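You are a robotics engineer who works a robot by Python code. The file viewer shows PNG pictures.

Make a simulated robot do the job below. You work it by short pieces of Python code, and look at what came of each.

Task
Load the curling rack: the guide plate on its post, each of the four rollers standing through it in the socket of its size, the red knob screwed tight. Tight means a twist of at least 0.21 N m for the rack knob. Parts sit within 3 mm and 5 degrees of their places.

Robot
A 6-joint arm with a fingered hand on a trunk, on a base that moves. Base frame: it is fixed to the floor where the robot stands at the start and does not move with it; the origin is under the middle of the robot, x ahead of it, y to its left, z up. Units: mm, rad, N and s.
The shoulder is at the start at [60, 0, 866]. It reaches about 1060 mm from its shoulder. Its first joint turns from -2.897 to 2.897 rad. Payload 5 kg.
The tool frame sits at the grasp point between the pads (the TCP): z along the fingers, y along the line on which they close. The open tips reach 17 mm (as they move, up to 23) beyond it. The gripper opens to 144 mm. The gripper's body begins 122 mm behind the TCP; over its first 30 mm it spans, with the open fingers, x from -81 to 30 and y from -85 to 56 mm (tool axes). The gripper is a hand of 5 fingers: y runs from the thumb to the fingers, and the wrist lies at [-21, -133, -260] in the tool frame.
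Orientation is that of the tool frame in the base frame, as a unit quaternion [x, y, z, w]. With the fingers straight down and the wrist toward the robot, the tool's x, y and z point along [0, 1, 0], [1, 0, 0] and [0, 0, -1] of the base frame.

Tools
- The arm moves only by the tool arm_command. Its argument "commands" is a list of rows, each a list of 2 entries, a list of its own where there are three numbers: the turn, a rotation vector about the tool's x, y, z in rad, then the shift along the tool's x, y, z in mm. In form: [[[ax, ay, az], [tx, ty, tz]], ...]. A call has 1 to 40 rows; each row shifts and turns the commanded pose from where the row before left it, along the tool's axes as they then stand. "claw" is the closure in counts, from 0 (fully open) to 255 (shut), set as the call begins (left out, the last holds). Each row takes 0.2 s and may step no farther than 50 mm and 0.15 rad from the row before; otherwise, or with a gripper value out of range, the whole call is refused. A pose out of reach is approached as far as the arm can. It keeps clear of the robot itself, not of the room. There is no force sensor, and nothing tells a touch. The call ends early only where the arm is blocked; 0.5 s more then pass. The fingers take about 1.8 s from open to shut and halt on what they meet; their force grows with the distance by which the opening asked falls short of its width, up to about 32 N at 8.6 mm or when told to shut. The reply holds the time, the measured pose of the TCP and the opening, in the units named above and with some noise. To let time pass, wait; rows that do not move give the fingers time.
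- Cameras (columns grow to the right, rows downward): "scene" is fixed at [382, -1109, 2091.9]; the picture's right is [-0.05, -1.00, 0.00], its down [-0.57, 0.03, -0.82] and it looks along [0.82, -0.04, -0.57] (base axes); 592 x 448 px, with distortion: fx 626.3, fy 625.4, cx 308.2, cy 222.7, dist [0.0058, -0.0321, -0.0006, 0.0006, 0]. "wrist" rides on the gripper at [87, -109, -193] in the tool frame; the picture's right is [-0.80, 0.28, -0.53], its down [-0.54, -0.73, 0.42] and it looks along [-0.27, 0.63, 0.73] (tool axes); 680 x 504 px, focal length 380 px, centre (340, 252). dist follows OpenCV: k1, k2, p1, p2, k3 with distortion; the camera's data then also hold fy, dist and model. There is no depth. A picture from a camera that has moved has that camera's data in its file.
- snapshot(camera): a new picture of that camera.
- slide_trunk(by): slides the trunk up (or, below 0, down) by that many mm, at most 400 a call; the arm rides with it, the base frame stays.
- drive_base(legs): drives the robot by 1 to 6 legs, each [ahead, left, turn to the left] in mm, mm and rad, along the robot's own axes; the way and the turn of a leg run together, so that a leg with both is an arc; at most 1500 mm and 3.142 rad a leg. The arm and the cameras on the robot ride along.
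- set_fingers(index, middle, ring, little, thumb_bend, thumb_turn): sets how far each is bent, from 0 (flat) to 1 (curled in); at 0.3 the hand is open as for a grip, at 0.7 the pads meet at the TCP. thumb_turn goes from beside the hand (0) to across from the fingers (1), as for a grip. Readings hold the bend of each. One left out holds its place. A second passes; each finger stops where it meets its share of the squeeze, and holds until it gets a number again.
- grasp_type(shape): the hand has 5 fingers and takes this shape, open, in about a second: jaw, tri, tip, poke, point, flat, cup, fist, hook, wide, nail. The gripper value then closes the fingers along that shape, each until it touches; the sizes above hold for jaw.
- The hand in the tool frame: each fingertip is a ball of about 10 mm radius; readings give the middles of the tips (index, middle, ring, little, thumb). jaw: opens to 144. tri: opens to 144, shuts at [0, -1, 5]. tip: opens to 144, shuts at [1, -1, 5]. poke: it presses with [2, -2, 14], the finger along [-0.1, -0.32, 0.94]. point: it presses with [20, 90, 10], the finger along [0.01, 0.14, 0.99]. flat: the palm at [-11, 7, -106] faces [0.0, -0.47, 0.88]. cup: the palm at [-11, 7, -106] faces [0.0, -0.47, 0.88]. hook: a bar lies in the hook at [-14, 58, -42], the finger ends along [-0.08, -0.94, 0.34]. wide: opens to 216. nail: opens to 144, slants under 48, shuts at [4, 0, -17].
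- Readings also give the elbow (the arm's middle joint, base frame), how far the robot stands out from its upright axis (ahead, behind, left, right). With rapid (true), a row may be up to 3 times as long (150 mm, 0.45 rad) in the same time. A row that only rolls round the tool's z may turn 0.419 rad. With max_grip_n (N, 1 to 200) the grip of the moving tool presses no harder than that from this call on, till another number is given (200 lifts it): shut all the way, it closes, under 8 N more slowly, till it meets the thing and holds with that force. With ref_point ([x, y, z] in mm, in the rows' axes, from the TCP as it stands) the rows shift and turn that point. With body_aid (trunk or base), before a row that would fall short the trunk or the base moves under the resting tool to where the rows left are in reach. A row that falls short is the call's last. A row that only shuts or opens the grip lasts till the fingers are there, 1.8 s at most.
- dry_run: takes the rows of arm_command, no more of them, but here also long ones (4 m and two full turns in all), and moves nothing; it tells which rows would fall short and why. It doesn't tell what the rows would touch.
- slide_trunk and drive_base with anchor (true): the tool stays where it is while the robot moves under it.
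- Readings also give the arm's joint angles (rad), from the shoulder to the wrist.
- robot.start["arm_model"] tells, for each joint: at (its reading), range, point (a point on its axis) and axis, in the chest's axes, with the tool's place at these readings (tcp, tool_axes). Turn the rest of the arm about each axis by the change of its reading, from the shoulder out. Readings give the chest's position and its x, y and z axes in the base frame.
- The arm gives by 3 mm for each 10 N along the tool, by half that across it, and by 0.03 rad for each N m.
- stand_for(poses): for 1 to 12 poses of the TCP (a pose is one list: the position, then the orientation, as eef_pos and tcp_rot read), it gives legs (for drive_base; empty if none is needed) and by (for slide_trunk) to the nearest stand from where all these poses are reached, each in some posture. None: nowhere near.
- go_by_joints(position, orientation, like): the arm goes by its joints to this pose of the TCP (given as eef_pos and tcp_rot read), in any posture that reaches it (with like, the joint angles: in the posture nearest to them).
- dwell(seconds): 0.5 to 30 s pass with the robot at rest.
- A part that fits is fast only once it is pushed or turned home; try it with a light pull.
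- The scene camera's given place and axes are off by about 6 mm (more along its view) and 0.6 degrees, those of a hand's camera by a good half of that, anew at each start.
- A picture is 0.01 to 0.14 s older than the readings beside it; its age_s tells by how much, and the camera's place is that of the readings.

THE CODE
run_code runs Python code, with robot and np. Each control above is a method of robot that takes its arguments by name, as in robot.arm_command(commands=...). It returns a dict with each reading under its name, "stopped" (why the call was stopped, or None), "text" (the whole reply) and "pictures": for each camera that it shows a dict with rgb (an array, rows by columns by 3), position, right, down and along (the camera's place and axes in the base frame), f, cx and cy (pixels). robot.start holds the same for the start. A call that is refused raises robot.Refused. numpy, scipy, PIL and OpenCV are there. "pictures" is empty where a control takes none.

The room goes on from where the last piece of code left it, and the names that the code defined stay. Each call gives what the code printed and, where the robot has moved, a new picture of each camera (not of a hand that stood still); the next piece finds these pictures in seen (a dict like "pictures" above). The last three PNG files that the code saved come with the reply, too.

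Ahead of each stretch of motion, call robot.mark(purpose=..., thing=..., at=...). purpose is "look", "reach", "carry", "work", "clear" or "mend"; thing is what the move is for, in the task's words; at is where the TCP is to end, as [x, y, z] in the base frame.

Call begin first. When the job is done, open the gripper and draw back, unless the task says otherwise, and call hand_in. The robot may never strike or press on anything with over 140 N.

Request:
begin()

```text
The code runs in /workdir/runs/start0.
clock: 0.0
eef_pos: [345.8, -296.9, 1033.5]
tcp_rot: [0.707, 0.707, 0.0, 0.0]
grip_width: 143.7
shape: jaw
bend: [0.3, 0.3, 0.3, 0.3, 0.3, 0.97]
fingertips: [[9.2, 81.0, 4.3], [-15.9, 82.2, 5.4], [-38.5, 83.6, 0.3], [-61.0, 79.9, -26.1], [-0.1, -82.8, 2.9]]
joint angles: [1.122, -0.26, 0.0, 1.742, 0.087, 1.653, -1.651]
elbow: [38.4, 45.9, 1217.6]
trunk travel left (down, up): [-275.0, 315.0]
robot x, y, heading: [1.7, 0.5, -0.001]
stands out: [454.0, 319.0, 319.0, 385.0]
chest position: [-1.0, 0.1, 866.1]
chest axes: [[1.0, 0.0, 0.0], [0.0, 1.0, 0.0002], [0.0, -0.0002, 1.0]]
at 0 s; pictures: scene, wrist
```

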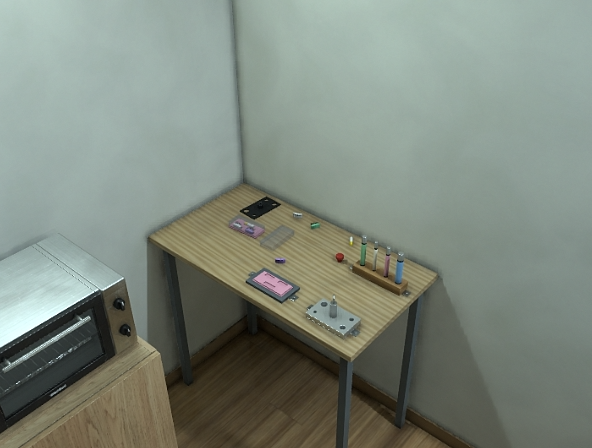

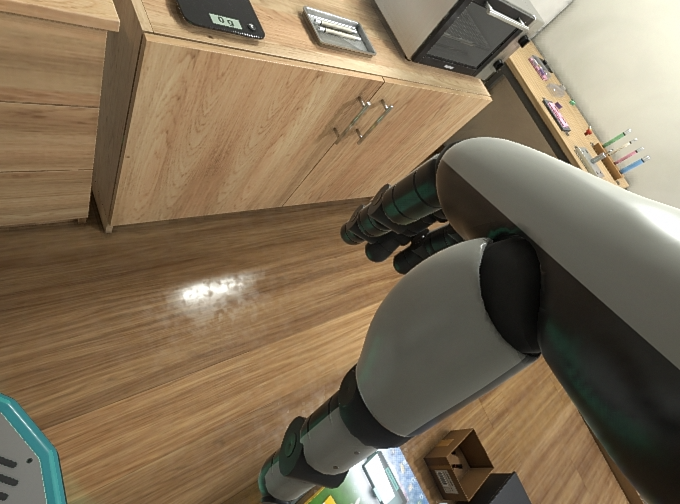

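```python
import numpy as np, cv2, os
from PIL import Image
s=robot.start
for k,v in s.items():
    if k!='pictures': print(k, v)
for c,p in s['pictures'].items():
    print(c,{k:v for k,v in p.items() if k!='rgb'})
im=s['pictures']['scene']['rgb']
Image.fromarray(im[170:380,140:450]).resize((1550,1050),Image.LANCZOS).save('a.png')
im=s['pictures']['wrist']['rgb']
Image.fromarray(im[20:220,480:680]).resize((1000,1000),Image.LANCZOS).save('b.png')
```

```text
stopped None
text clock: 0.0
eef_pos: [345.8, -296.9, 1033.5]
tcp_rot: [0.707, 0.707, 0.0, 0.0]
grip_width: 143.7
shape: jaw
bend: [0.3, 0.3, 0.3, 0.3, 0.3, 0.97]
fingertips: [[9.2, 81.0, 4.3], [-15.9, 82.2, 5.4], [-38.5, 83.6, 0.3], [-61.0, 79.9, -26.1], [-0.1, -82.8, 2.9]]
joint angles: [1.122, -0.26, 0.0, 1.742, 0.087, 1.653, -1.651]
elbow: [38.4, 45.9, 1217.6]
trunk travel left (down, up): [-275.0, 315.0]
robot x, y, heading: [1.7, 0.5, -0.001]
stands out: [454.0, 319.0, 319.0, 385.0]
chest position: [-1.0, 0.1, 866.1]
chest axes: [[1.0, 0.0, 0.0], [0.0, 1.0, 0.0002], [0.0, -0.0002, 1.0]]
clock 0.0
eef_pos [345.8, -296.9, 1033.5]
tcp_rot [0.707, 0.707, 0.0, 0.0]
grip_width 143.7
shape jaw
bend [0.3, 0.3, 0.3, 0.3, 0.3, 0.97]
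fingertips [[9.2, 81.0, 4.3], [-15.9, 82.2, 5.4], [-38.5, 83.6, 0.3], [-61.0, 79.9, -26.1], [-0.1, -82.8, 2.9]]
joint angles [1.122, -0.26, 0.0, 1.742, 0.087, 1.653, -1.651]
elbow [38.4, 45.9, 1217.6]
trunk travel left (down, up) [-275.0, 315.0]
robot x, y, heading [1.7, 0.5, -0.001]
stands out [454.0, 319.0, 319.0, 385.0]
chest position [-1.0, 0.1, 866.1]
chest axes [[1.0, 0.0, 0.0], [0.0, 1.0, 0.0002], [0.0, -0.0002, 1.0]]
arm_model {'at': [1.1226, -0.25988, 0.0, 1.74131, 0.08709, 1.65318, -1.65038], 'range': [[-2.86234, 2.86234], [-1.46608, 2.05949], [0.0, 0.0], [0.03491, 2.56563], [-2.86234, 2.86234], [-2.86234, 2.86234], [-3.00197, 3.00197]], 'point': [[60.0, 0.1, -171.4], [60.0, 0.2, 0.2], [48.1, 24.8, 102.8], [37.0, 48.1, 352.1], [92.1, -66.6, 402.9], [212.5, -317.0, 427.8], [254.6, -317.1, 371.9]], 'axis': [[0.0, -0.0002, -1.0], [0.9012, 0.4333, -0.0001], [0.0, 0.0, 0.0], [0.9012, 0.4333, -0.0001], [0.4316, -0.8976, 0.0894], [0.9904, -0.0691, 0.1198], [0.6016, -0.0004, -0.7988]], 'slides': [False, False, False, False, False, False, False], 'tcp': [345.8, -295.8, 167.6], 'tool_axes': [[0.0003, 1.0, -0.0003], [1.0, -0.0003, -0.0003], [-0.0003, -0.0003, -1.0]]}
scene {'position': array([  382. , -1109. ,  2091.9]), 'right': array([-0.0534, -0.9986,  0.    ]), 'down': array([-0.5737,  0.0307, -0.8185]), 'along': array([ 0.8174, -0.0437, -0.5745]), 'f': 626.3, 'cx': 308.2, 'cy': 222.7, 'fy': 625.4, 'dist': array([ 0.0058, -0.0321, -0.0006,  0.0006,  0.    ]), 'model': 'radial', 'age_s': 0.084}
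wrist {'position': array([ 236. , -208.9, 1224.5]), 'right': array([ 0.2838, -0.796 ,  0.5348]), 'down': array([-0.7253, -0.5429, -0.4233]), 'along': array([ 0.6273, -0.2677, -0.7313]), 'f': 380.4, 'cx': 340.0, 'cy': 252.0, 'age_s': 0.088}
at 0 s; pictures: a.png, b.png
```

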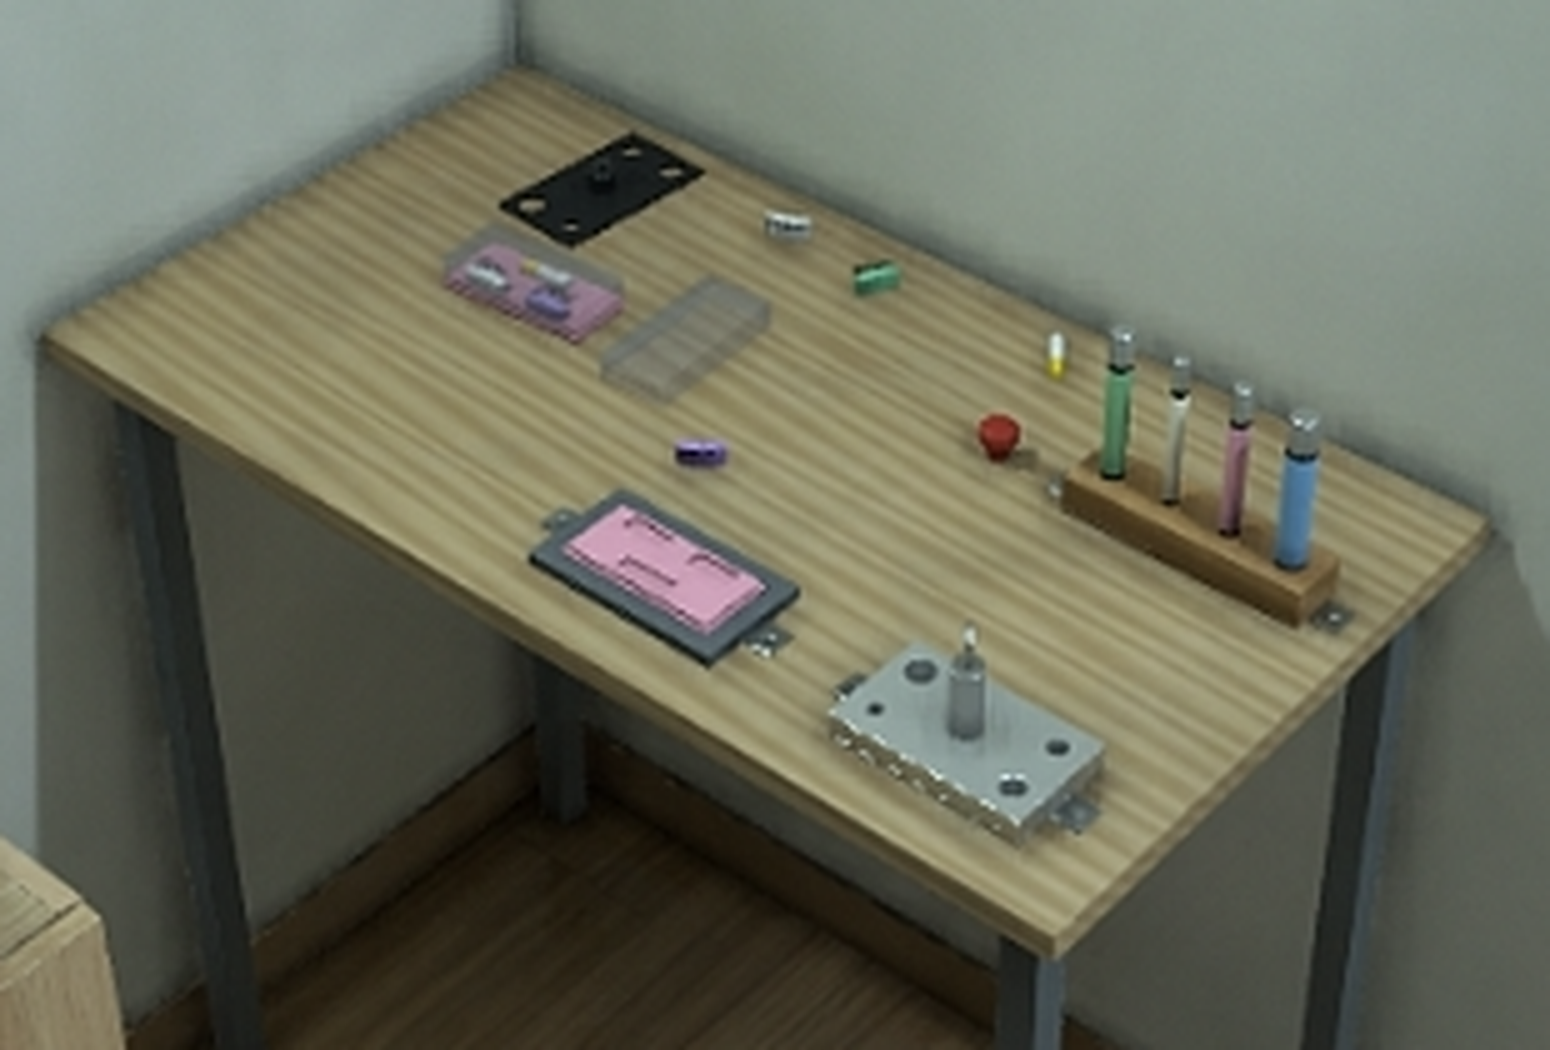

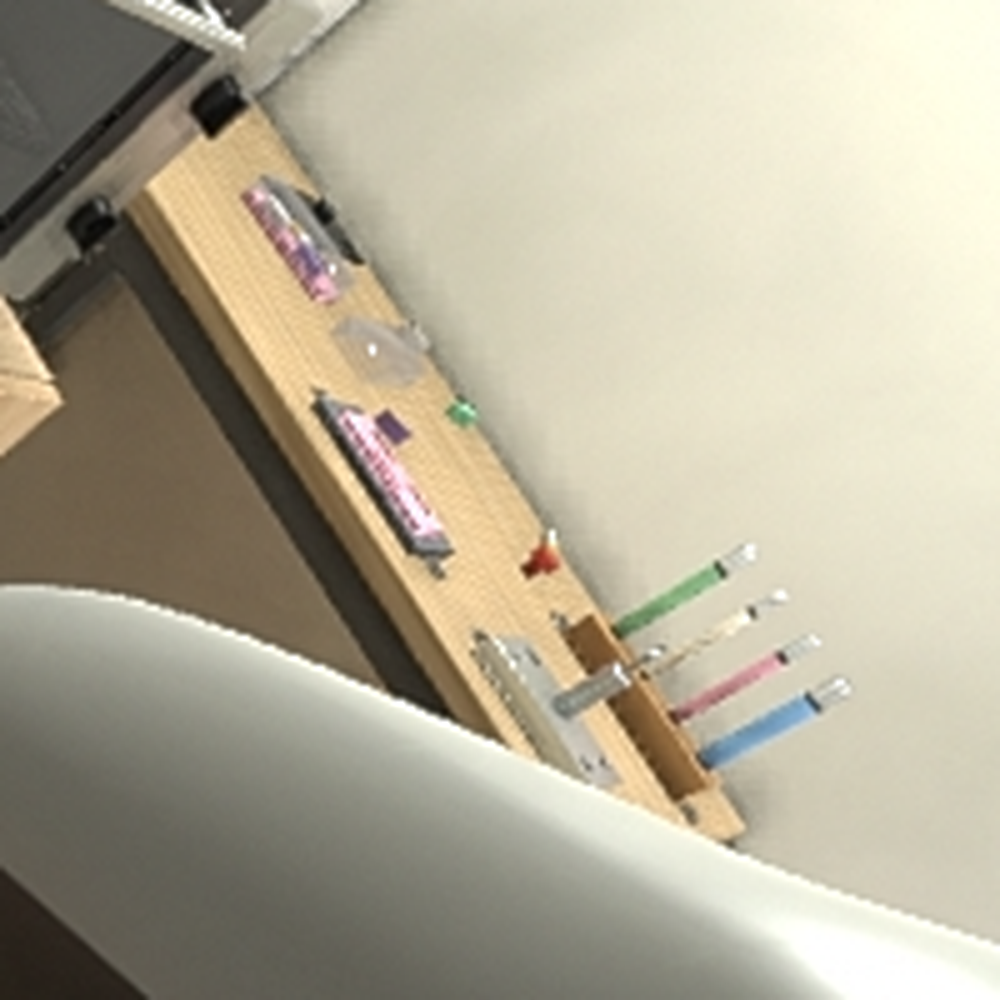

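```python
from scipy.spatial.transform import Rotation as Rot
np.set_printoptions(precision=2,suppress=True,linewidth=150)
def K(p): return np.array([[p['f'],0,p['cx']],[0,p.get('fy',p['f']),p['cy']],[0,0,1.]])
def Rc(p): return np.array([p['right'],p['down'],p['along']]).T
def ray(p,u,v):
    d=p.get('dist',np.zeros(5))
    xy=cv2.undistortPoints(np.array([[[u,v]]],float),K(p),np.array(d,float))[0,0]
    r=Rc(p)@np.array([xy[0],xy[1],1]); return r/np.linalg.norm(r)
def onz(p,u,v,z):
    r=ray(p,u,v); o=np.array(p['position']); return o+r*(z-o[2])/r[2]
def proj(p,X):
    X=np.atleast_2d(X).astype(float)
    c=(X-p['position'])@Rc(p)
    uv,_=cv2.projectPoints(c,np.zeros(3),np.zeros(3),K(p),np.array(p.get('dist',np.zeros(5)),float))
    return uv[:,0]
def tri(obs):
    A=np.zeros((3,3));b=np.zeros(3)
    for p,u,v in obs:
        r=ray(p,u,v);M=np.eye(3)-np.outer(r,r);A+=M;b+=M@p['position']
    X=np.linalg.solve(A,b)
    return X,[np.linalg.norm(np.cross(X-p['position'],ray(p,u,v))) for p,u,v in obs]
def snap(cam,n=1):
    ps=[robot.snapshot(camera=cam)['pictures'][cam] for i in range(n)]
    p=dict(ps[0]); 
    p['rgbf']=np.mean([q['rgb'].astype(float) for q in ps],0); p['rgb']=p['rgbf'].round().astype(np.uint8)
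    for k in ['position','right','down','along']: p[k]=np.mean([q[k] for q in ps],0)
    return p
def crop(p,x0,y0,x1,y1,sc,fn,grid=True,gamma=1,pts=None):
    im=p['rgbf'] if 'rgbf' in p else p['rgb']
    im=(255*(np.asarray(im[y0:y1,x0:x1],float)/255)**gamma).astype(np.float32)
    im=np.clip(cv2.resize(im,None,fx=sc,fy=sc,interpolation=cv2.INTER_CUBIC),0,255).astype(np.uint8).copy()
    if grid:
        st=10 if sc>=5 else 20 if sc>=2.5 else 50
        for x in range((x0//st+1)*st,x1,st):
            X=int((x-x0+.5)*sc); cv2.line(im,(X,0),(X,8),(255,255,0),1); cv2.putText(im,str(x),(X-12,20),0,.4,(255,255,0),1)
        for y in range((y0//st+1)*st,y1,st):
            Y=int((y-y0+.5)*sc); cv2.line(im,(0,Y),(8,Y),(255,255,0),1); cv2.putText(im,str(y),(10,Y+4),0,.4,(255,255,0),1)
    if pts is not None:
        for u,v in pts:
            cv2.circle(im,(int(round((u-x0+.5)*sc-.5)),int(round((v-y0+.5)*sc-.5))),1,(255,0,0),-1)
    Image.fromarray(im).save(fn); return im
S0=snap('scene',12); W0=snap('wrist',8)
print(S0['position'],W0['position'])
def sa(x,y): return (140+(x+.5)/5-.5,170+(y+.5)/5-.5)
def wb(x,y): return (480+(x+.5)/5-.5,20+(y+.5)/5-.5)
W=s['pictures']['wrist']
for n,a,b in [('knob',(998,436),(543,559)),('green top',(1123,332),(750,552)),('white top',(1182,359),(782,597)),('pink top',(1243,388),(815,641)),('blue top',(1305,417),(846,686)),('post top',(970,628),(660,652)),('corner',(1490,520),(745,832)),('corner2',(42,338),(147,187)),('hub',(602,167),(328,207)),('purple',(700,453),(393,428)),('green',(876,277),(462,412))]:
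    print(n,*tri([(S0,*sa(*a)),(W,*wb(*b))]))
crop(S0,290,220,430,350,9,'a.png')
crop(S0,220,185,310,260,12,'b.png',gamma=.6)
```

```text
[  382.  -1109.   2091.9] [ 236.  -208.9 1224.5]
knob [ 2055.39 -1294.89   782.34] [np.float64(13.279392945647752), np.float64(13.279392945648159)]
green top [ 1998.85 -1367.23   907.85] [np.float64(12.328405001892431), np.float64(12.328405001892174)]
white top [ 1965.77 -1401.08   908.94] [np.float64(11.653187212700002), np.float64(11.653187212700157)]
pink top [ 1932.02 -1434.29   910.53] [np.float64(12.042046341385094), np.float64(12.042046341385008)]
blue top [ 1900.66 -1467.88   910.54] [np.float64(12.047560106191114), np.float64(12.047560106190964)]
post top [ 1766.32 -1250.84   865.04] [np.float64(10.429758494097868), np.float64(10.429758494097833)]
corner [ 1970.86 -1615.92   764.29] [np.float64(13.024830748864247), np.float64(13.024830748864403)]
corner2 [2032.97 -712.    832.7 ] [np.float64(62.6925050092998), np.float64(62.692505009299815)]
hub [ 2405.59 -1023.41   779.7 ] [np.float64(11.916201785841702), np.float64(11.916201785842137)]
purple [ 2056.2  -1094.     772.79] [np.float64(10.583630299594653), np.float64(10.583630299594349)]
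green [ 2260.6  -1224.91   771.84] [np.float64(12.68639833020482), np.float64(12.686398330204314)]
at 0 s; pictures: a.png, b.png
```

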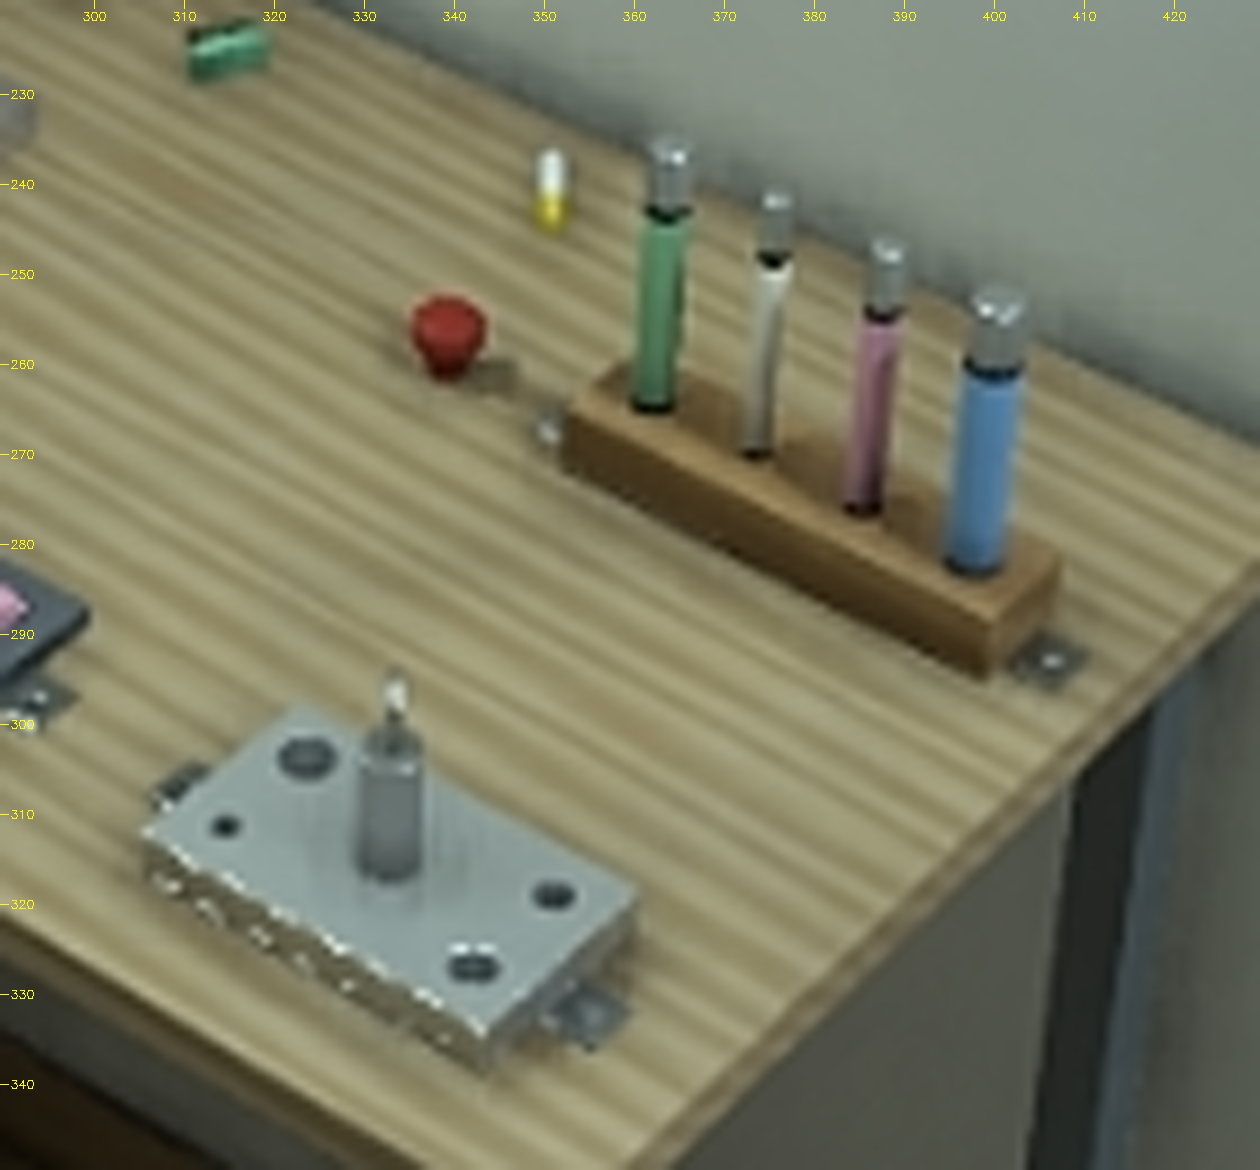

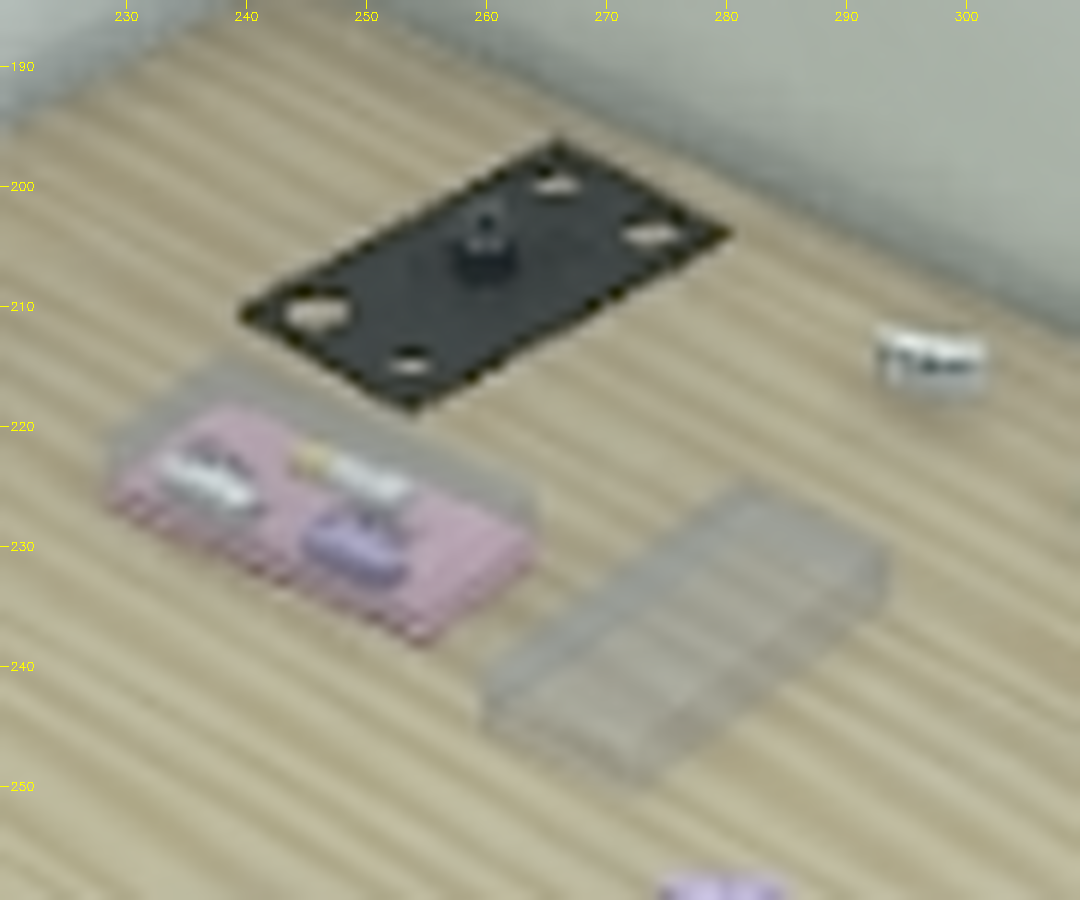

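```python
def ortho(p,c,ang,w,h,z,sc,fn=None,gamma=1,grid=50):
    # image x along e1 (right), y down = -e2
    e1=np.array([np.cos(ang),np.sin(ang)]);e2=np.array([-e1[1],e1[0]])
    xs=(np.arange(int(w*sc))+.5)/sc-w/2; ys=h/2-(np.arange(int(h*sc))+.5)/sc
    A,B=np.meshgrid(xs,ys)
    X=np.stack([c[0]+A*e1[0]+B*e2[0],c[1]+A*e1[1]+B*e2[1],np.full_like(A,z)],-1)
    cc=(X-p['position'])@Rc(p)
    x=cc[...,0]/cc[...,2];y=cc[...,1]/cc[...,2]
    d=p.get('dist',np.zeros(5)); r2=x*x+y*y; k=1+d[0]*r2+d[1]*r2*r2
    xd=x*k+2*d[2]*x*y+d[3]*(r2+2*x*x); yd=y*k+d[2]*(r2+2*y*y)+2*d[3]*x*y
    u=p['f']*xd+p['cx'];v=p.get('fy',p['f'])*yd+p['cy']
    u[cc[...,2]<1]=-10
    im=np.asarray(p['rgbf'] if 'rgbf' in p else p['rgb'],np.float32)
    o=cv2.remap(im,u.astype(np.float32),v.astype(np.float32),cv2.INTER_CUBIC)
    o=(255*(np.clip(o,0,255)/255)**gamma).astype(np.uint8)
    if grid:
        for a in np.arange(-(w/2//grid)*grid,w/2,grid):
            X_=int((a+w/2)*sc); cv2.line(o,(X_,0),(X_,8),(255,255,0)); cv2.putText(o,str(int(a)),(X_-10,20),0,.4,(255,255,0))
        for a in np.arange(-(h/2//grid)*grid,h/2,grid):
            Y_=int((h/2-a)*sc); cv2.line(o,(0,Y_),(8,Y_),(255,255,0)); cv2.putText(o,str(int(a)),(10,Y_+4),0,.4,(255,255,0))
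    if fn: Image.fromarray(o).save(fn)
    return o
for n,a in [('near',(1057,935)),('right',(1490,520)),('left',(42,338)),('far',(520,68))]:
    print(n,onz(S0,*sa(*a),760))
print('legs', onz(S0,187,383,0),onz(S0,401,427,0),onz(S0,253,333,0))
print('cab corner',tri([(S0,160,353),(W,492,97)]))
for u,v in [(108,232),(285,204),(395,185),(90,222),(0,226)]: print(onz(W,u,v,0))
for u,v in [(143,33),(383,78),(492,97),(120,22),(0,22)]: print(onz(W,u,v,860))
ortho(S0,(2000,-1100),-np.pi/2,1400,1400,760,.8,'a.png',grid=100)
Image.fromarray(S0['rgb']).resize((1184,896),Image.LANCZOS).save('b.png')
Image.fromarray(W0['rgb']).resize((1360,1008),Image.LANCZOS).save('c.png')
```

```text
near [ 1609.35 -1296.12   760.  ]
right [ 1960.21 -1623.01   760.  ]
left [2217.09 -632.11  760.  ]
far [2570.71 -962.85  760.  ]
legs [2197.11 -688.87    0.  ] [ 1927.52 -1560.1      0.  ] [2479.73 -964.19    0.  ]
cab corner (array([1695.44, -733.46,  728.48]), [np.float64(13.426438097149505), np.float64(13.426438097149468)])
[818.37  82.45   0.  ]
[1334.97 -345.27    0.  ]
[1918.37 -815.78    0.  ]
[817.08 139.12   0.  ]
[675.04 289.95   0.  ]
[664.06   9.01 860.  ]
[ 993.03 -292.42  860.  ]
[1330.41 -593.92  860.  ]
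[654.87  33.08 860.  ]
[546.52  86.26 860.  ]
at 0 s; pictures: a.png, b.png, c.png
```

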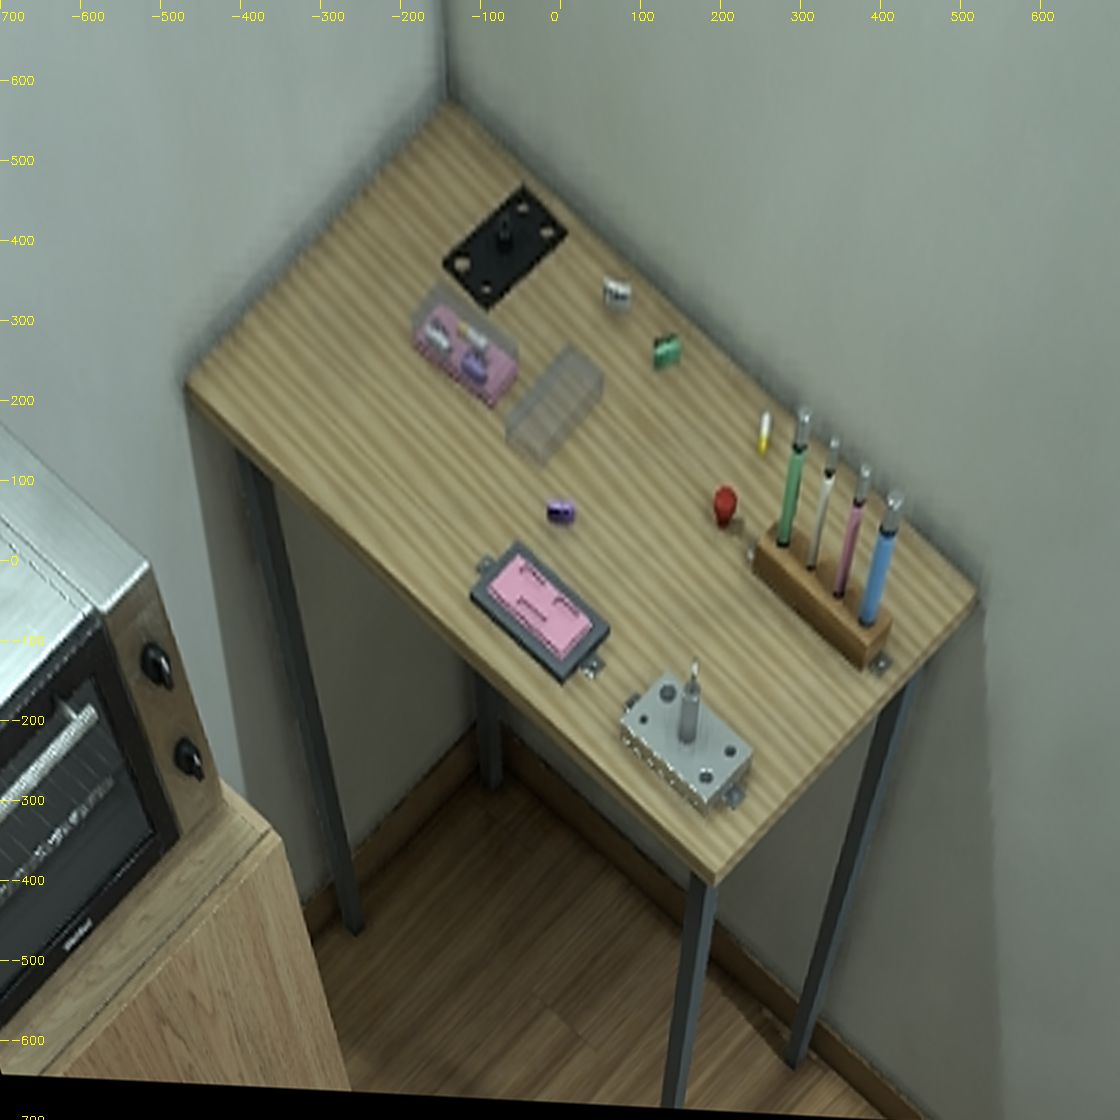

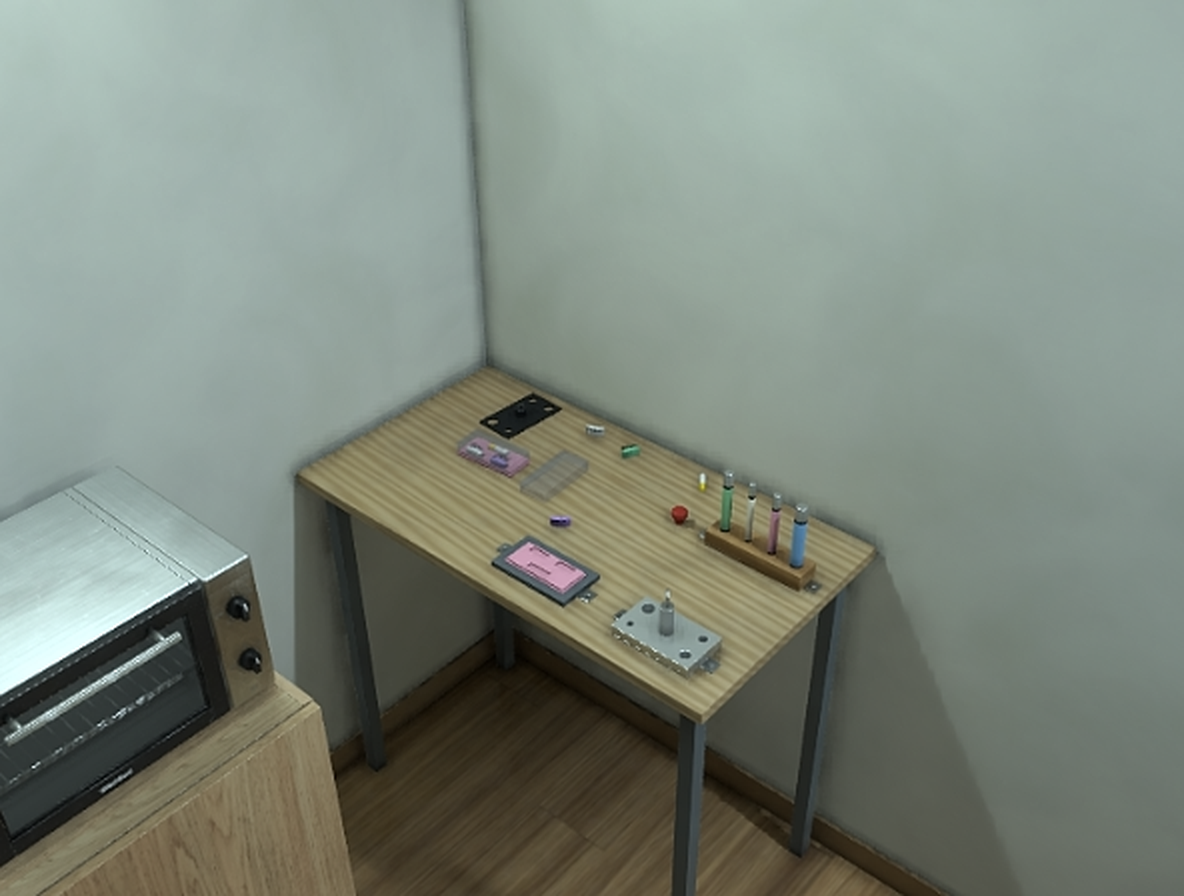

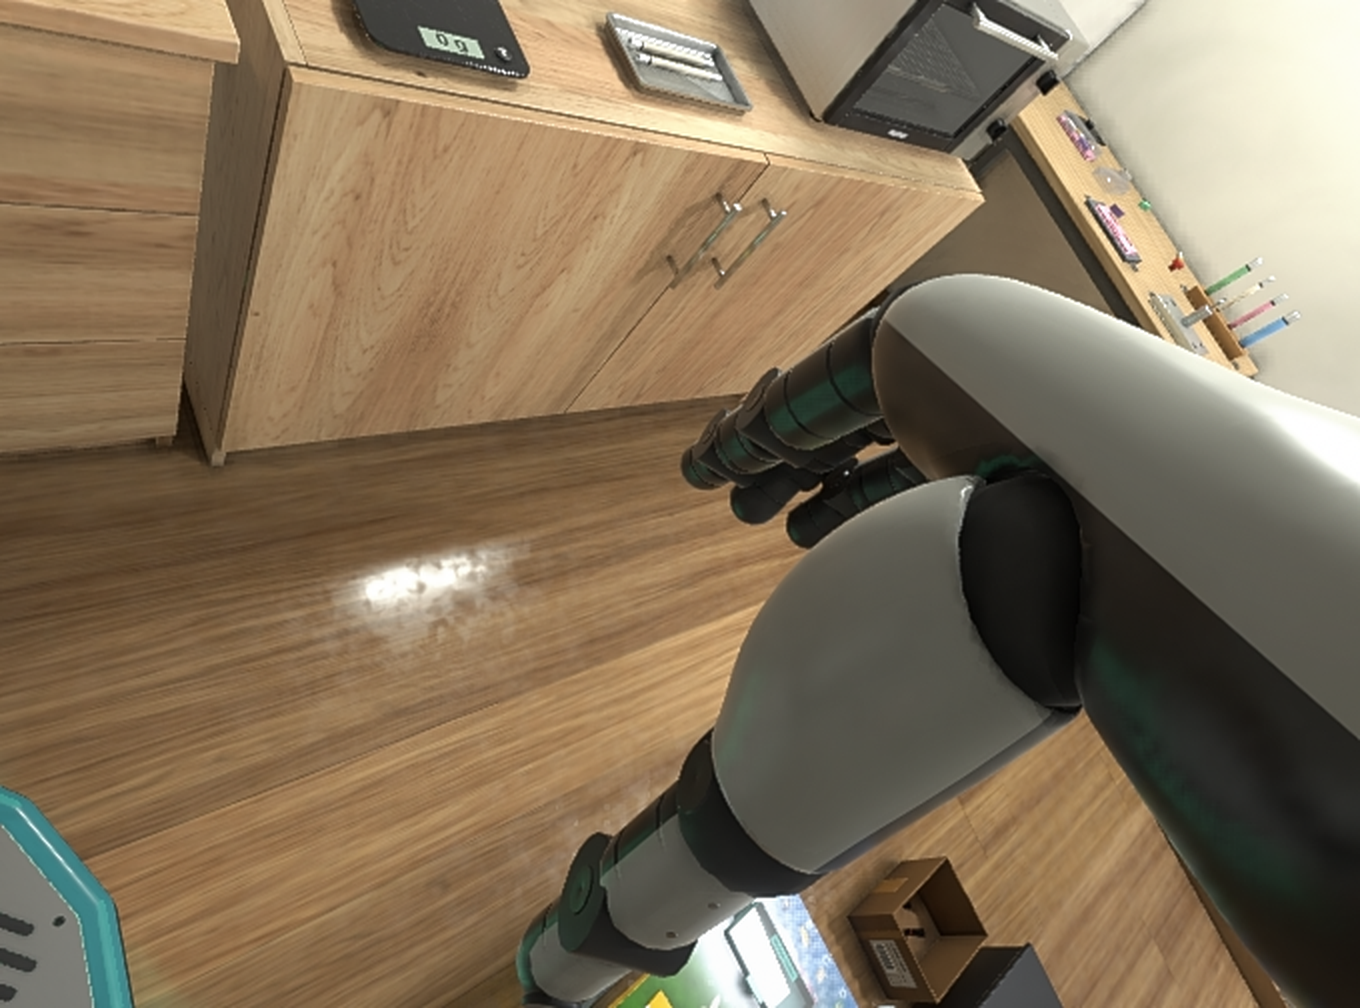

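```python
TH=np.radians(-42.5)
EA=np.array([np.cos(TH),np.sin(TH),0]);EB=np.array([-np.sin(TH),np.cos(TH),0]);EZ=np.array([0,0,1.])
RM=np.array([EA,EB,EZ]).T
def room(X): return np.asarray(X)@RM
def base(X): return RM@np.asarray(X,float)
for z in [150,200,250,300,350,400]:
    print(z,[onz(W0,u,v,z)[:2] for u,v in [(0,393),(14,398),(57,449),(66,503)]])
for z in [0,400,750]:
  print(z,[room(onz(W0,u,v,z))[:2] for u,v in [(398,447),(310,500),(428,503),(425,458),(470,430),(515,472),(600,440),(650,500)]])
ortho(W0,base([1000,0,0]),TH-np.pi/2,2600,2800,0,.4,'a.png',grid=200)
def Rdown(psi):
    # tool z down, tool y at angle psi (deg) from room a toward b
    t=TH+np.radians(psi); y=np.array([np.cos(t),np.sin(t),0]); z=-EZ; return np.array([np.cross(y,z),y,z]).T
def pose(X,R): return list(map(float,X))+list(map(float,Rot.from_matrix(R).as_quat()))
P=[pose(base([2460,861,780]),Rdown(45)),pose(base([2147,272,880]),Rdown(-45)),pose(base([2395,200,900]),Rdown(0)),pose(base([2390,435,780]),Rdown(0))]
r=robot.stand_for(poses=P);print(r)
r=robot.stand_for(poses=P[:1]);print(r)
```

```text
150 [array([318.42, -18.15]), array([320.01, -45.11]), array([ 268.31, -174.37]), array([ 193.13, -249.37])]
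200 [array([314.59, -27.03]), array([316.1 , -52.74]), array([ 266.81, -175.98]), array([ 195.12, -247.48])]
250 [array([310.75, -35.91]), array([312.19, -60.36]), array([ 265.31, -177.58]), array([ 197.12, -245.6 ])]
300 [array([306.92, -44.78]), array([308.28, -67.98]), array([ 263.8 , -179.19]), array([ 199.11, -243.72])]
350 [array([303.08, -53.66]), array([304.37, -75.6 ]), array([ 262.3, -180.8]), array([ 201.11, -241.83])]
400 [array([299.25, -62.53]), array([300.46, -83.22]), array([ 260.8, -182.4]), array([ 203.1 , -239.95])]
0 [array([1263.28, -404.54]), array([ 869.28, -371.24]), array([1288.95, -619.21]), array([1362.4, -495.4]), array([1660.06, -527.92]), array([1807.62, -783.26]), array([ 2595.82, -1024.56]), array([ 2763.52, -1443.11])]
400 [array([ 953.56, -270.62]), array([ 688.26, -248.2 ]), array([ 970.84, -415.16]), array([1020.3, -331.8]), array([1220.72, -353.7 ]), array([1320.07, -525.62]), array([1850.8, -688.1]), array([1963.72, -969.93])]
750 [array([ 682.54, -153.44]), array([ 529.87, -140.54]), array([ 692.49, -236.63]), array([ 720.95, -188.65]), array([ 836.3 , -201.25]), array([ 893.48, -300.2 ]), array([1198.91, -393.7 ]), array([1263.89, -555.89])]
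{'stopped': None, 'text': 'legs: None\nby: None', 'legs': None, 'by': None, 'pictures': {}}
{'stopped': None, 'text': 'legs: None\nby: None', 'legs': None, 'by': None, 'pictures': {}}
at 0 s; pictures: scene, wrist, a.png
```

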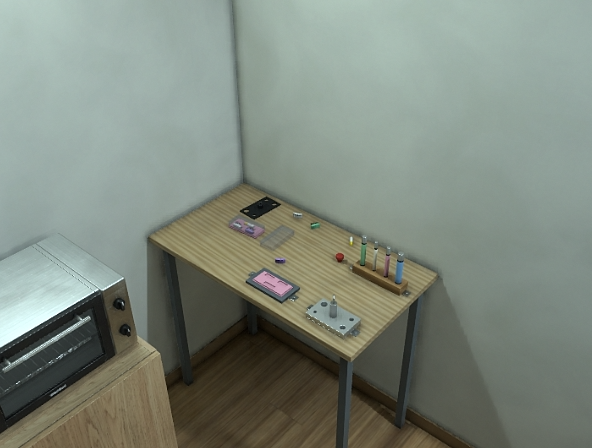

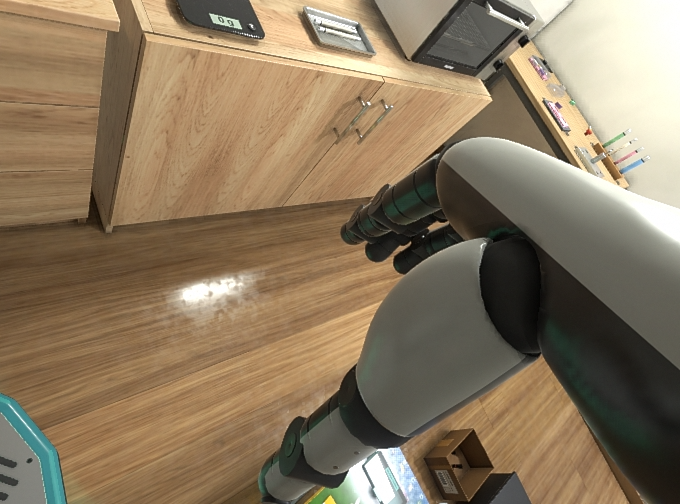

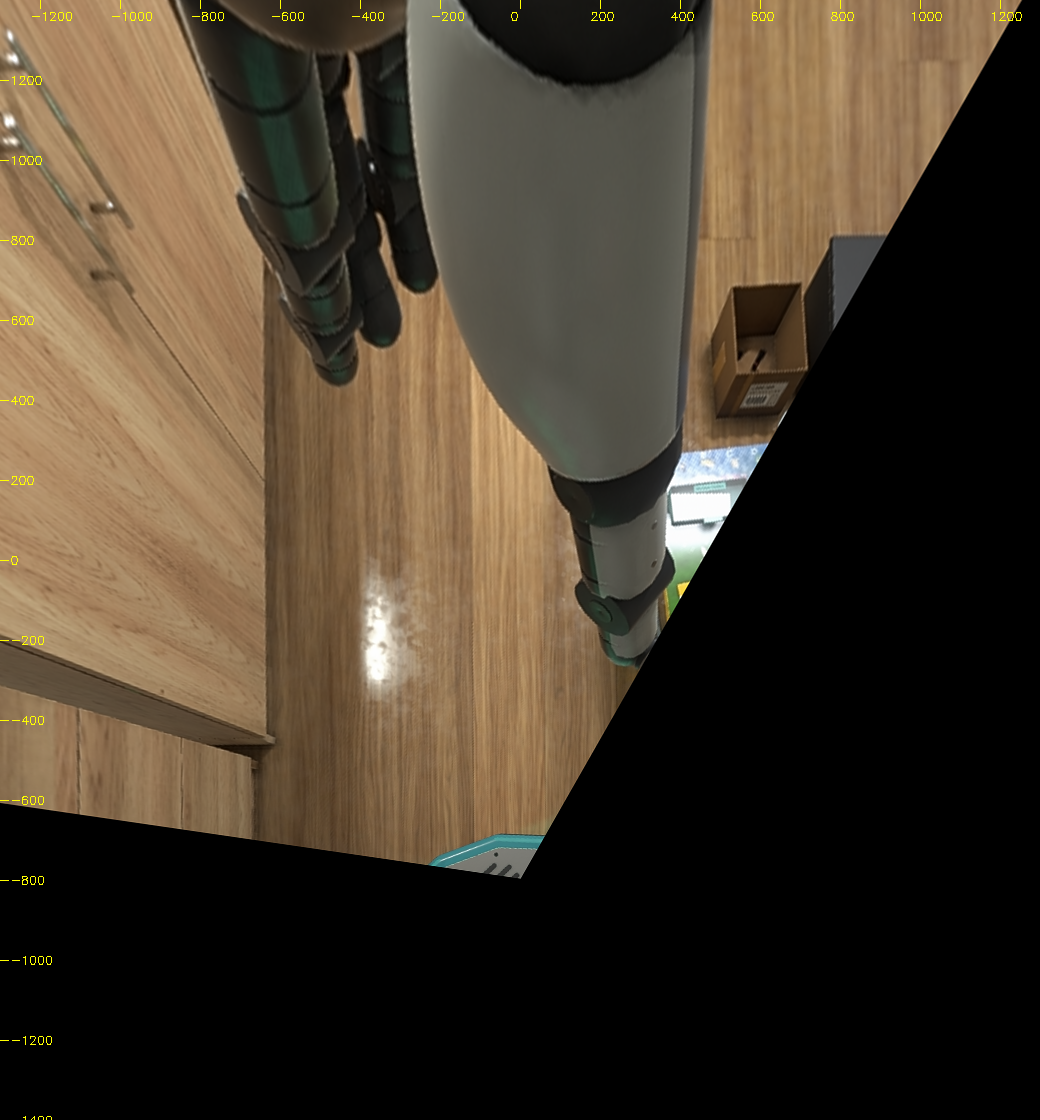

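```python
from scipy.optimize import least_squares
AM=s['arm_model']; q0=np.array(AM['at']); PT=np.array(AM['point']); AX=np.array(AM['axis']); RNG=np.array(AM['range'])
def fk(q):
    R=np.array(AM['tool_axes']).T; p=np.array(AM['tcp'],float); pts=PT.copy()
    for i in range(6,-1,-1):
        if i==2: continue
        r=Rot.from_rotvec(AX[i]/np.linalg.norm(AX[i])*(q[i]-q0[i])).as_matrix()
        p=r@(p-PT[i])+PT[i]; R=r@R; pts[i+1:]=(pts[i+1:]-PT[i])@r.T+PT[i]
    return p,R,pts
IDX=[0,1,3,4,5,6]
def ik(X,R,chest,seed,Rch=np.eye(3)):
    Xc=Rch.T@(X-chest);Rr=Rch.T@R
    def f(x):
        q=np.zeros(7);q[IDX]=x;p,Rq,_=fk(q)
        return np.r_[p-Xc,300*Rot.from_matrix(Rq@Rr.T).as_rotvec()]
    x0=np.clip(np.array(seed)[IDX],RNG[IDX,0]+1e-3,RNG[IDX,1]-1e-3)
    r=least_squares(f,x0,bounds=(RNG[IDX,0],RNG[IDX,1]))
    q=np.zeros(7);q[IDX]=r.x;return q,np.linalg.norm(r.fun)
for st,zt in [((1700,230),866),((1720,250),1000),((1760,260),1000),((1800,280),1000)]:
    ch=base([*st,zt]);print(st,zt)
    for n,X,ps in [('plate',[2460,861,780],45),('rack',[2147,272,880],-45),('rack',[2147,272,880],0),('rack',[2147,272,880],45),('roller',[2395,200,900],0),('rollerup',[2395,200,1000],0),('knob',[2390,435,780],0)]:
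        q,e=ik(base(X),Rdown(ps),ch,[0.5,.3,0,1.5,0,1.2,-1]); print('  ',n,ps,q,round(e,1))
```

```text
(1700, 230) 866
   plate 45 [ 0.09  1.25  0.    0.21 -0.21  1.13 -0.46] 35.5
   rack -45 [ 0.47 -0.4   0.    2.23 -0.99  1.24  0.96] 0.0
   rack 0 [ 0.82 -0.51  0.    2.31 -0.14  0.82 -0.33] 0.0
   rack 45 [ 1.06 -0.29  0.    2.14  0.31  1.26 -1.72] 0.0
   roller 0 [ 0.92  0.22  0.    1.55 -0.07  0.86 -0.48] 0.0
   rollerup 0 [ 0.92  0.23  0.    1.3  -0.19  1.15 -0.53] 0.0
   knob 0 [ 0.47  0.32  0.    1.72 -0.49  0.58  0.37] 0.0
(1720, 250) 1000
   plate 45 [ 0.1   1.41  0.    0.21 -0.17  1.03 -0.46] 2.2
   rack -45 [ 0.52 -0.32  0.    2.52 -1.07  0.88  1.34] 0.0
   rack 0 [ 0.9  -0.4   0.    2.57  0.17  0.42 -0.49] 5.9
   rack 45 [ 1.14 -0.17  0.    2.39  0.57  0.99 -2.  ] 0.0
   roller 0 [ 0.96  0.28  0.    1.81  0.19  0.51 -0.6 ] 0.0
   rollerup 0 [ 0.96  0.19  0.    1.67  0.02  0.76 -0.55] 0.0
   knob 0 [ 0.5   0.45  0.    1.9  -0.82  0.25  0.88] 0.0
(1760, 260) 1000
   plate 45 [ 0.08  1.08  0.    0.81 -0.06  0.71 -0.39] 0.0
   rack -45 [ 0.53 -0.42  0.    2.57 -1.02  0.94  1.24] 14.6
   rack 0 [ 0.97 -0.46  0.    2.57  0.15  0.57 -0.61] 28.9
   rack 45 [ 1.22 -0.27  0.    2.47  0.53  1.06 -2.07] 0.0
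   roller 0 [ 1.    0.18  0.    1.94  0.27  0.49 -0.69] 0.0
   rollerup 0 [ 1.    0.09  0.    1.79  0.07  0.75 -0.61] 0.0
   knob 0 [ 0.5   0.36  0.    2.04 -1.    0.21  1.08] 0.0
(1800, 280) 1000
   plate 45 [ 0.07  0.91  0.    1.12  0.    0.55 -0.36] 0.0
   rack -45 [ 0.6  -0.49  0.    2.57 -0.95  1.01  1.06] 41.1
   rack 0 [ 1.12 -0.51  0.    2.57  0.2   0.73 -0.85] 48.3
   rack 45 [ 1.36 -0.35  0.    2.54  0.47  1.16 -2.18] 0.0
   roller 0 [ 1.07  0.1   0.    2.04  0.36  0.49 -0.84] 0.0
   rollerup 0 [ 1.07  0.    0.    1.89  0.13  0.76 -0.72] 0.0
   knob 0 [ 0.52  0.27  0.    2.18 -1.2   0.17  1.29] 0.0
at 0 s; pictures: none, as the robot has not moved
```

```python
LOG=[]
def upd(r):
    global last
    last=r; LOG.append({k:v for k,v in r.items() if k not in('pictures','text')}); return r
def show(r=None):
    r=r or last
    R=Rot.from_quat(r['tcp_rot']).as_matrix(); y=room(R[:,1])
    print('t',r['clock'],'stop',r['stopped'],'tcp room',room(r['eef_pos']),'psi',round(np.degrees(np.arctan2(y[1],y[0])),2),'z',room(R[:,2]).round(3),'w',r['grip_width'],r['shape'])
    print('   q',r['joint angles'],'base',room([*r['robot x, y, heading'][:2],0])[:2],r['robot x, y, heading'][2],'chest z',r['chest position'][2])
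d=base([850,170,0])
robot.mark(purpose='reach',thing='guide plate',at=[float(x) for x in np.array(s['eef_pos'])+d])
r=upd(robot.drive_base(legs=[[float(d[0]),float(d[1]),0]]));show()
W1=snap('wrist',4)
ortho(W1,base([1800,100,0]),TH-np.pi/2,2000,2000,0,.5,'a.png',grid=200)
```

```text
t 4.5 stop None tcp room [1307.69  194.45 1033.2 ] psi 42.82 z [-0. -0. -1.] w 143.7 jaw
   q [1.122, -0.258, 0.0, 1.74, 0.086, 1.655, -1.649] base [854.79 175.23] 0.008 chest z 865.8
at 4 s; pictures: scene, wrist, a.png
```

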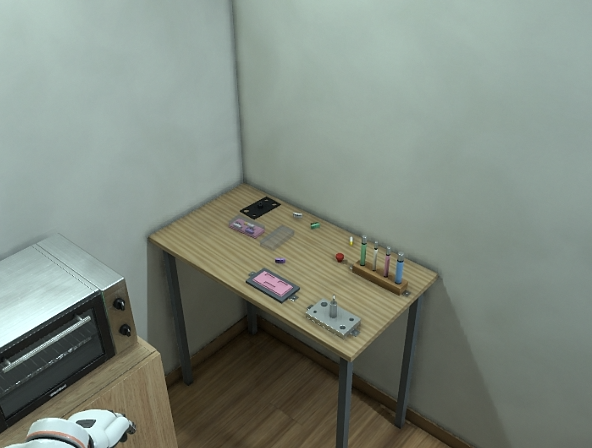

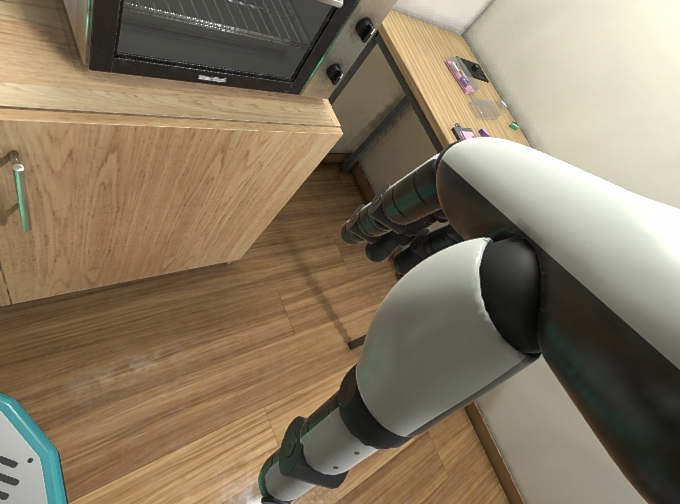

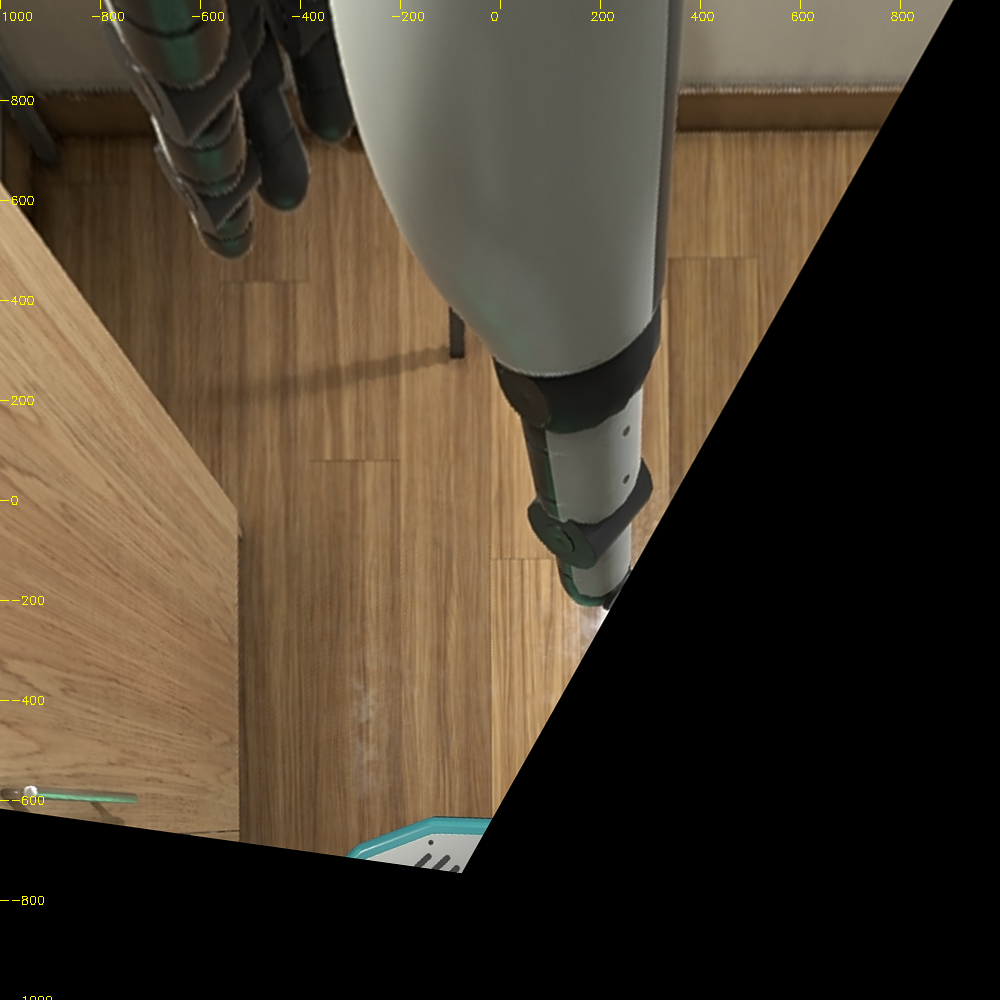

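```python
def drive_to(a,b,dh=0,anchor=False):
    x,y,h=last['robot x, y, heading']; d=base([a,b,0])[:2]-np.array([x,y])
    c,s_=np.cos(h),np.sin(h)
    kw={'anchor':True} if anchor else {}
    return upd(robot.drive_base(legs=[[float(c*d[0]+s_*d[1]),float(-s_*d[0]+c*d[1]),dh]],**kw))
def mark(purpose,thing,Xroom): robot.mark(purpose=purpose,thing=thing,at=[round(float(x),1) for x in base(Xroom)])
mark('reach','guide plate',[2185,270,1033])
drive_to(1733,250);show()
def snap(cam,n=1):
    rs=[robot.snapshot(camera=cam) for i in range(n)]
    ps=[r['pictures'][cam] for r in rs]
    p=dict(ps[0]); 
    p['rgbf']=np.mean([q['rgb'].astype(np.float32) for q in ps],0); p['rgb']=p['rgbf'].round().astype(np.uint8)
    for k in ['position','right','down','along']: p[k]=np.mean([q[k] for q in ps],0)
    p['rs']=[{k:v for k,v in r.items() if k not in('pictures','text')} for r in rs]
    p['pos_all']=np.array([q['position'] for q in ps])
    return p
W2=snap('wrist',8)
print(W2['rs'][0]); print(W2['pos_all'])
Image.fromarray(W2['rgb']).resize((1360,1008),Image.LANCZOS).save('a.png')
```

```text
t 9.2 stop None tcp room [2186.07  271.11 1032.4 ] psi 42.99 z [-0.  0. -1.] w 143.7 jaw
   q [1.122, -0.26, 0.0, 1.74, 0.087, 1.653, -1.649] base [1732.62  252.2 ] 0.006 chest z 866.1
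{'stopped': None, 'taken': ''}
[[ 1683.6 -1190.8  1226. ]
 [ 1683.6 -1190.8  1226. ]
 [ 1683.6 -1190.8  1226. ]
 [ 1683.6 -1190.8  1226. ]
 [ 1683.6 -1190.8  1226. ]
 [ 1683.6 -1190.8  1226. ]
 [ 1683.6 -1190.8  1226. ]
 [ 1683.6 -1190.8  1226. ]]
at 9 s; pictures: scene, wrist, a.png
```

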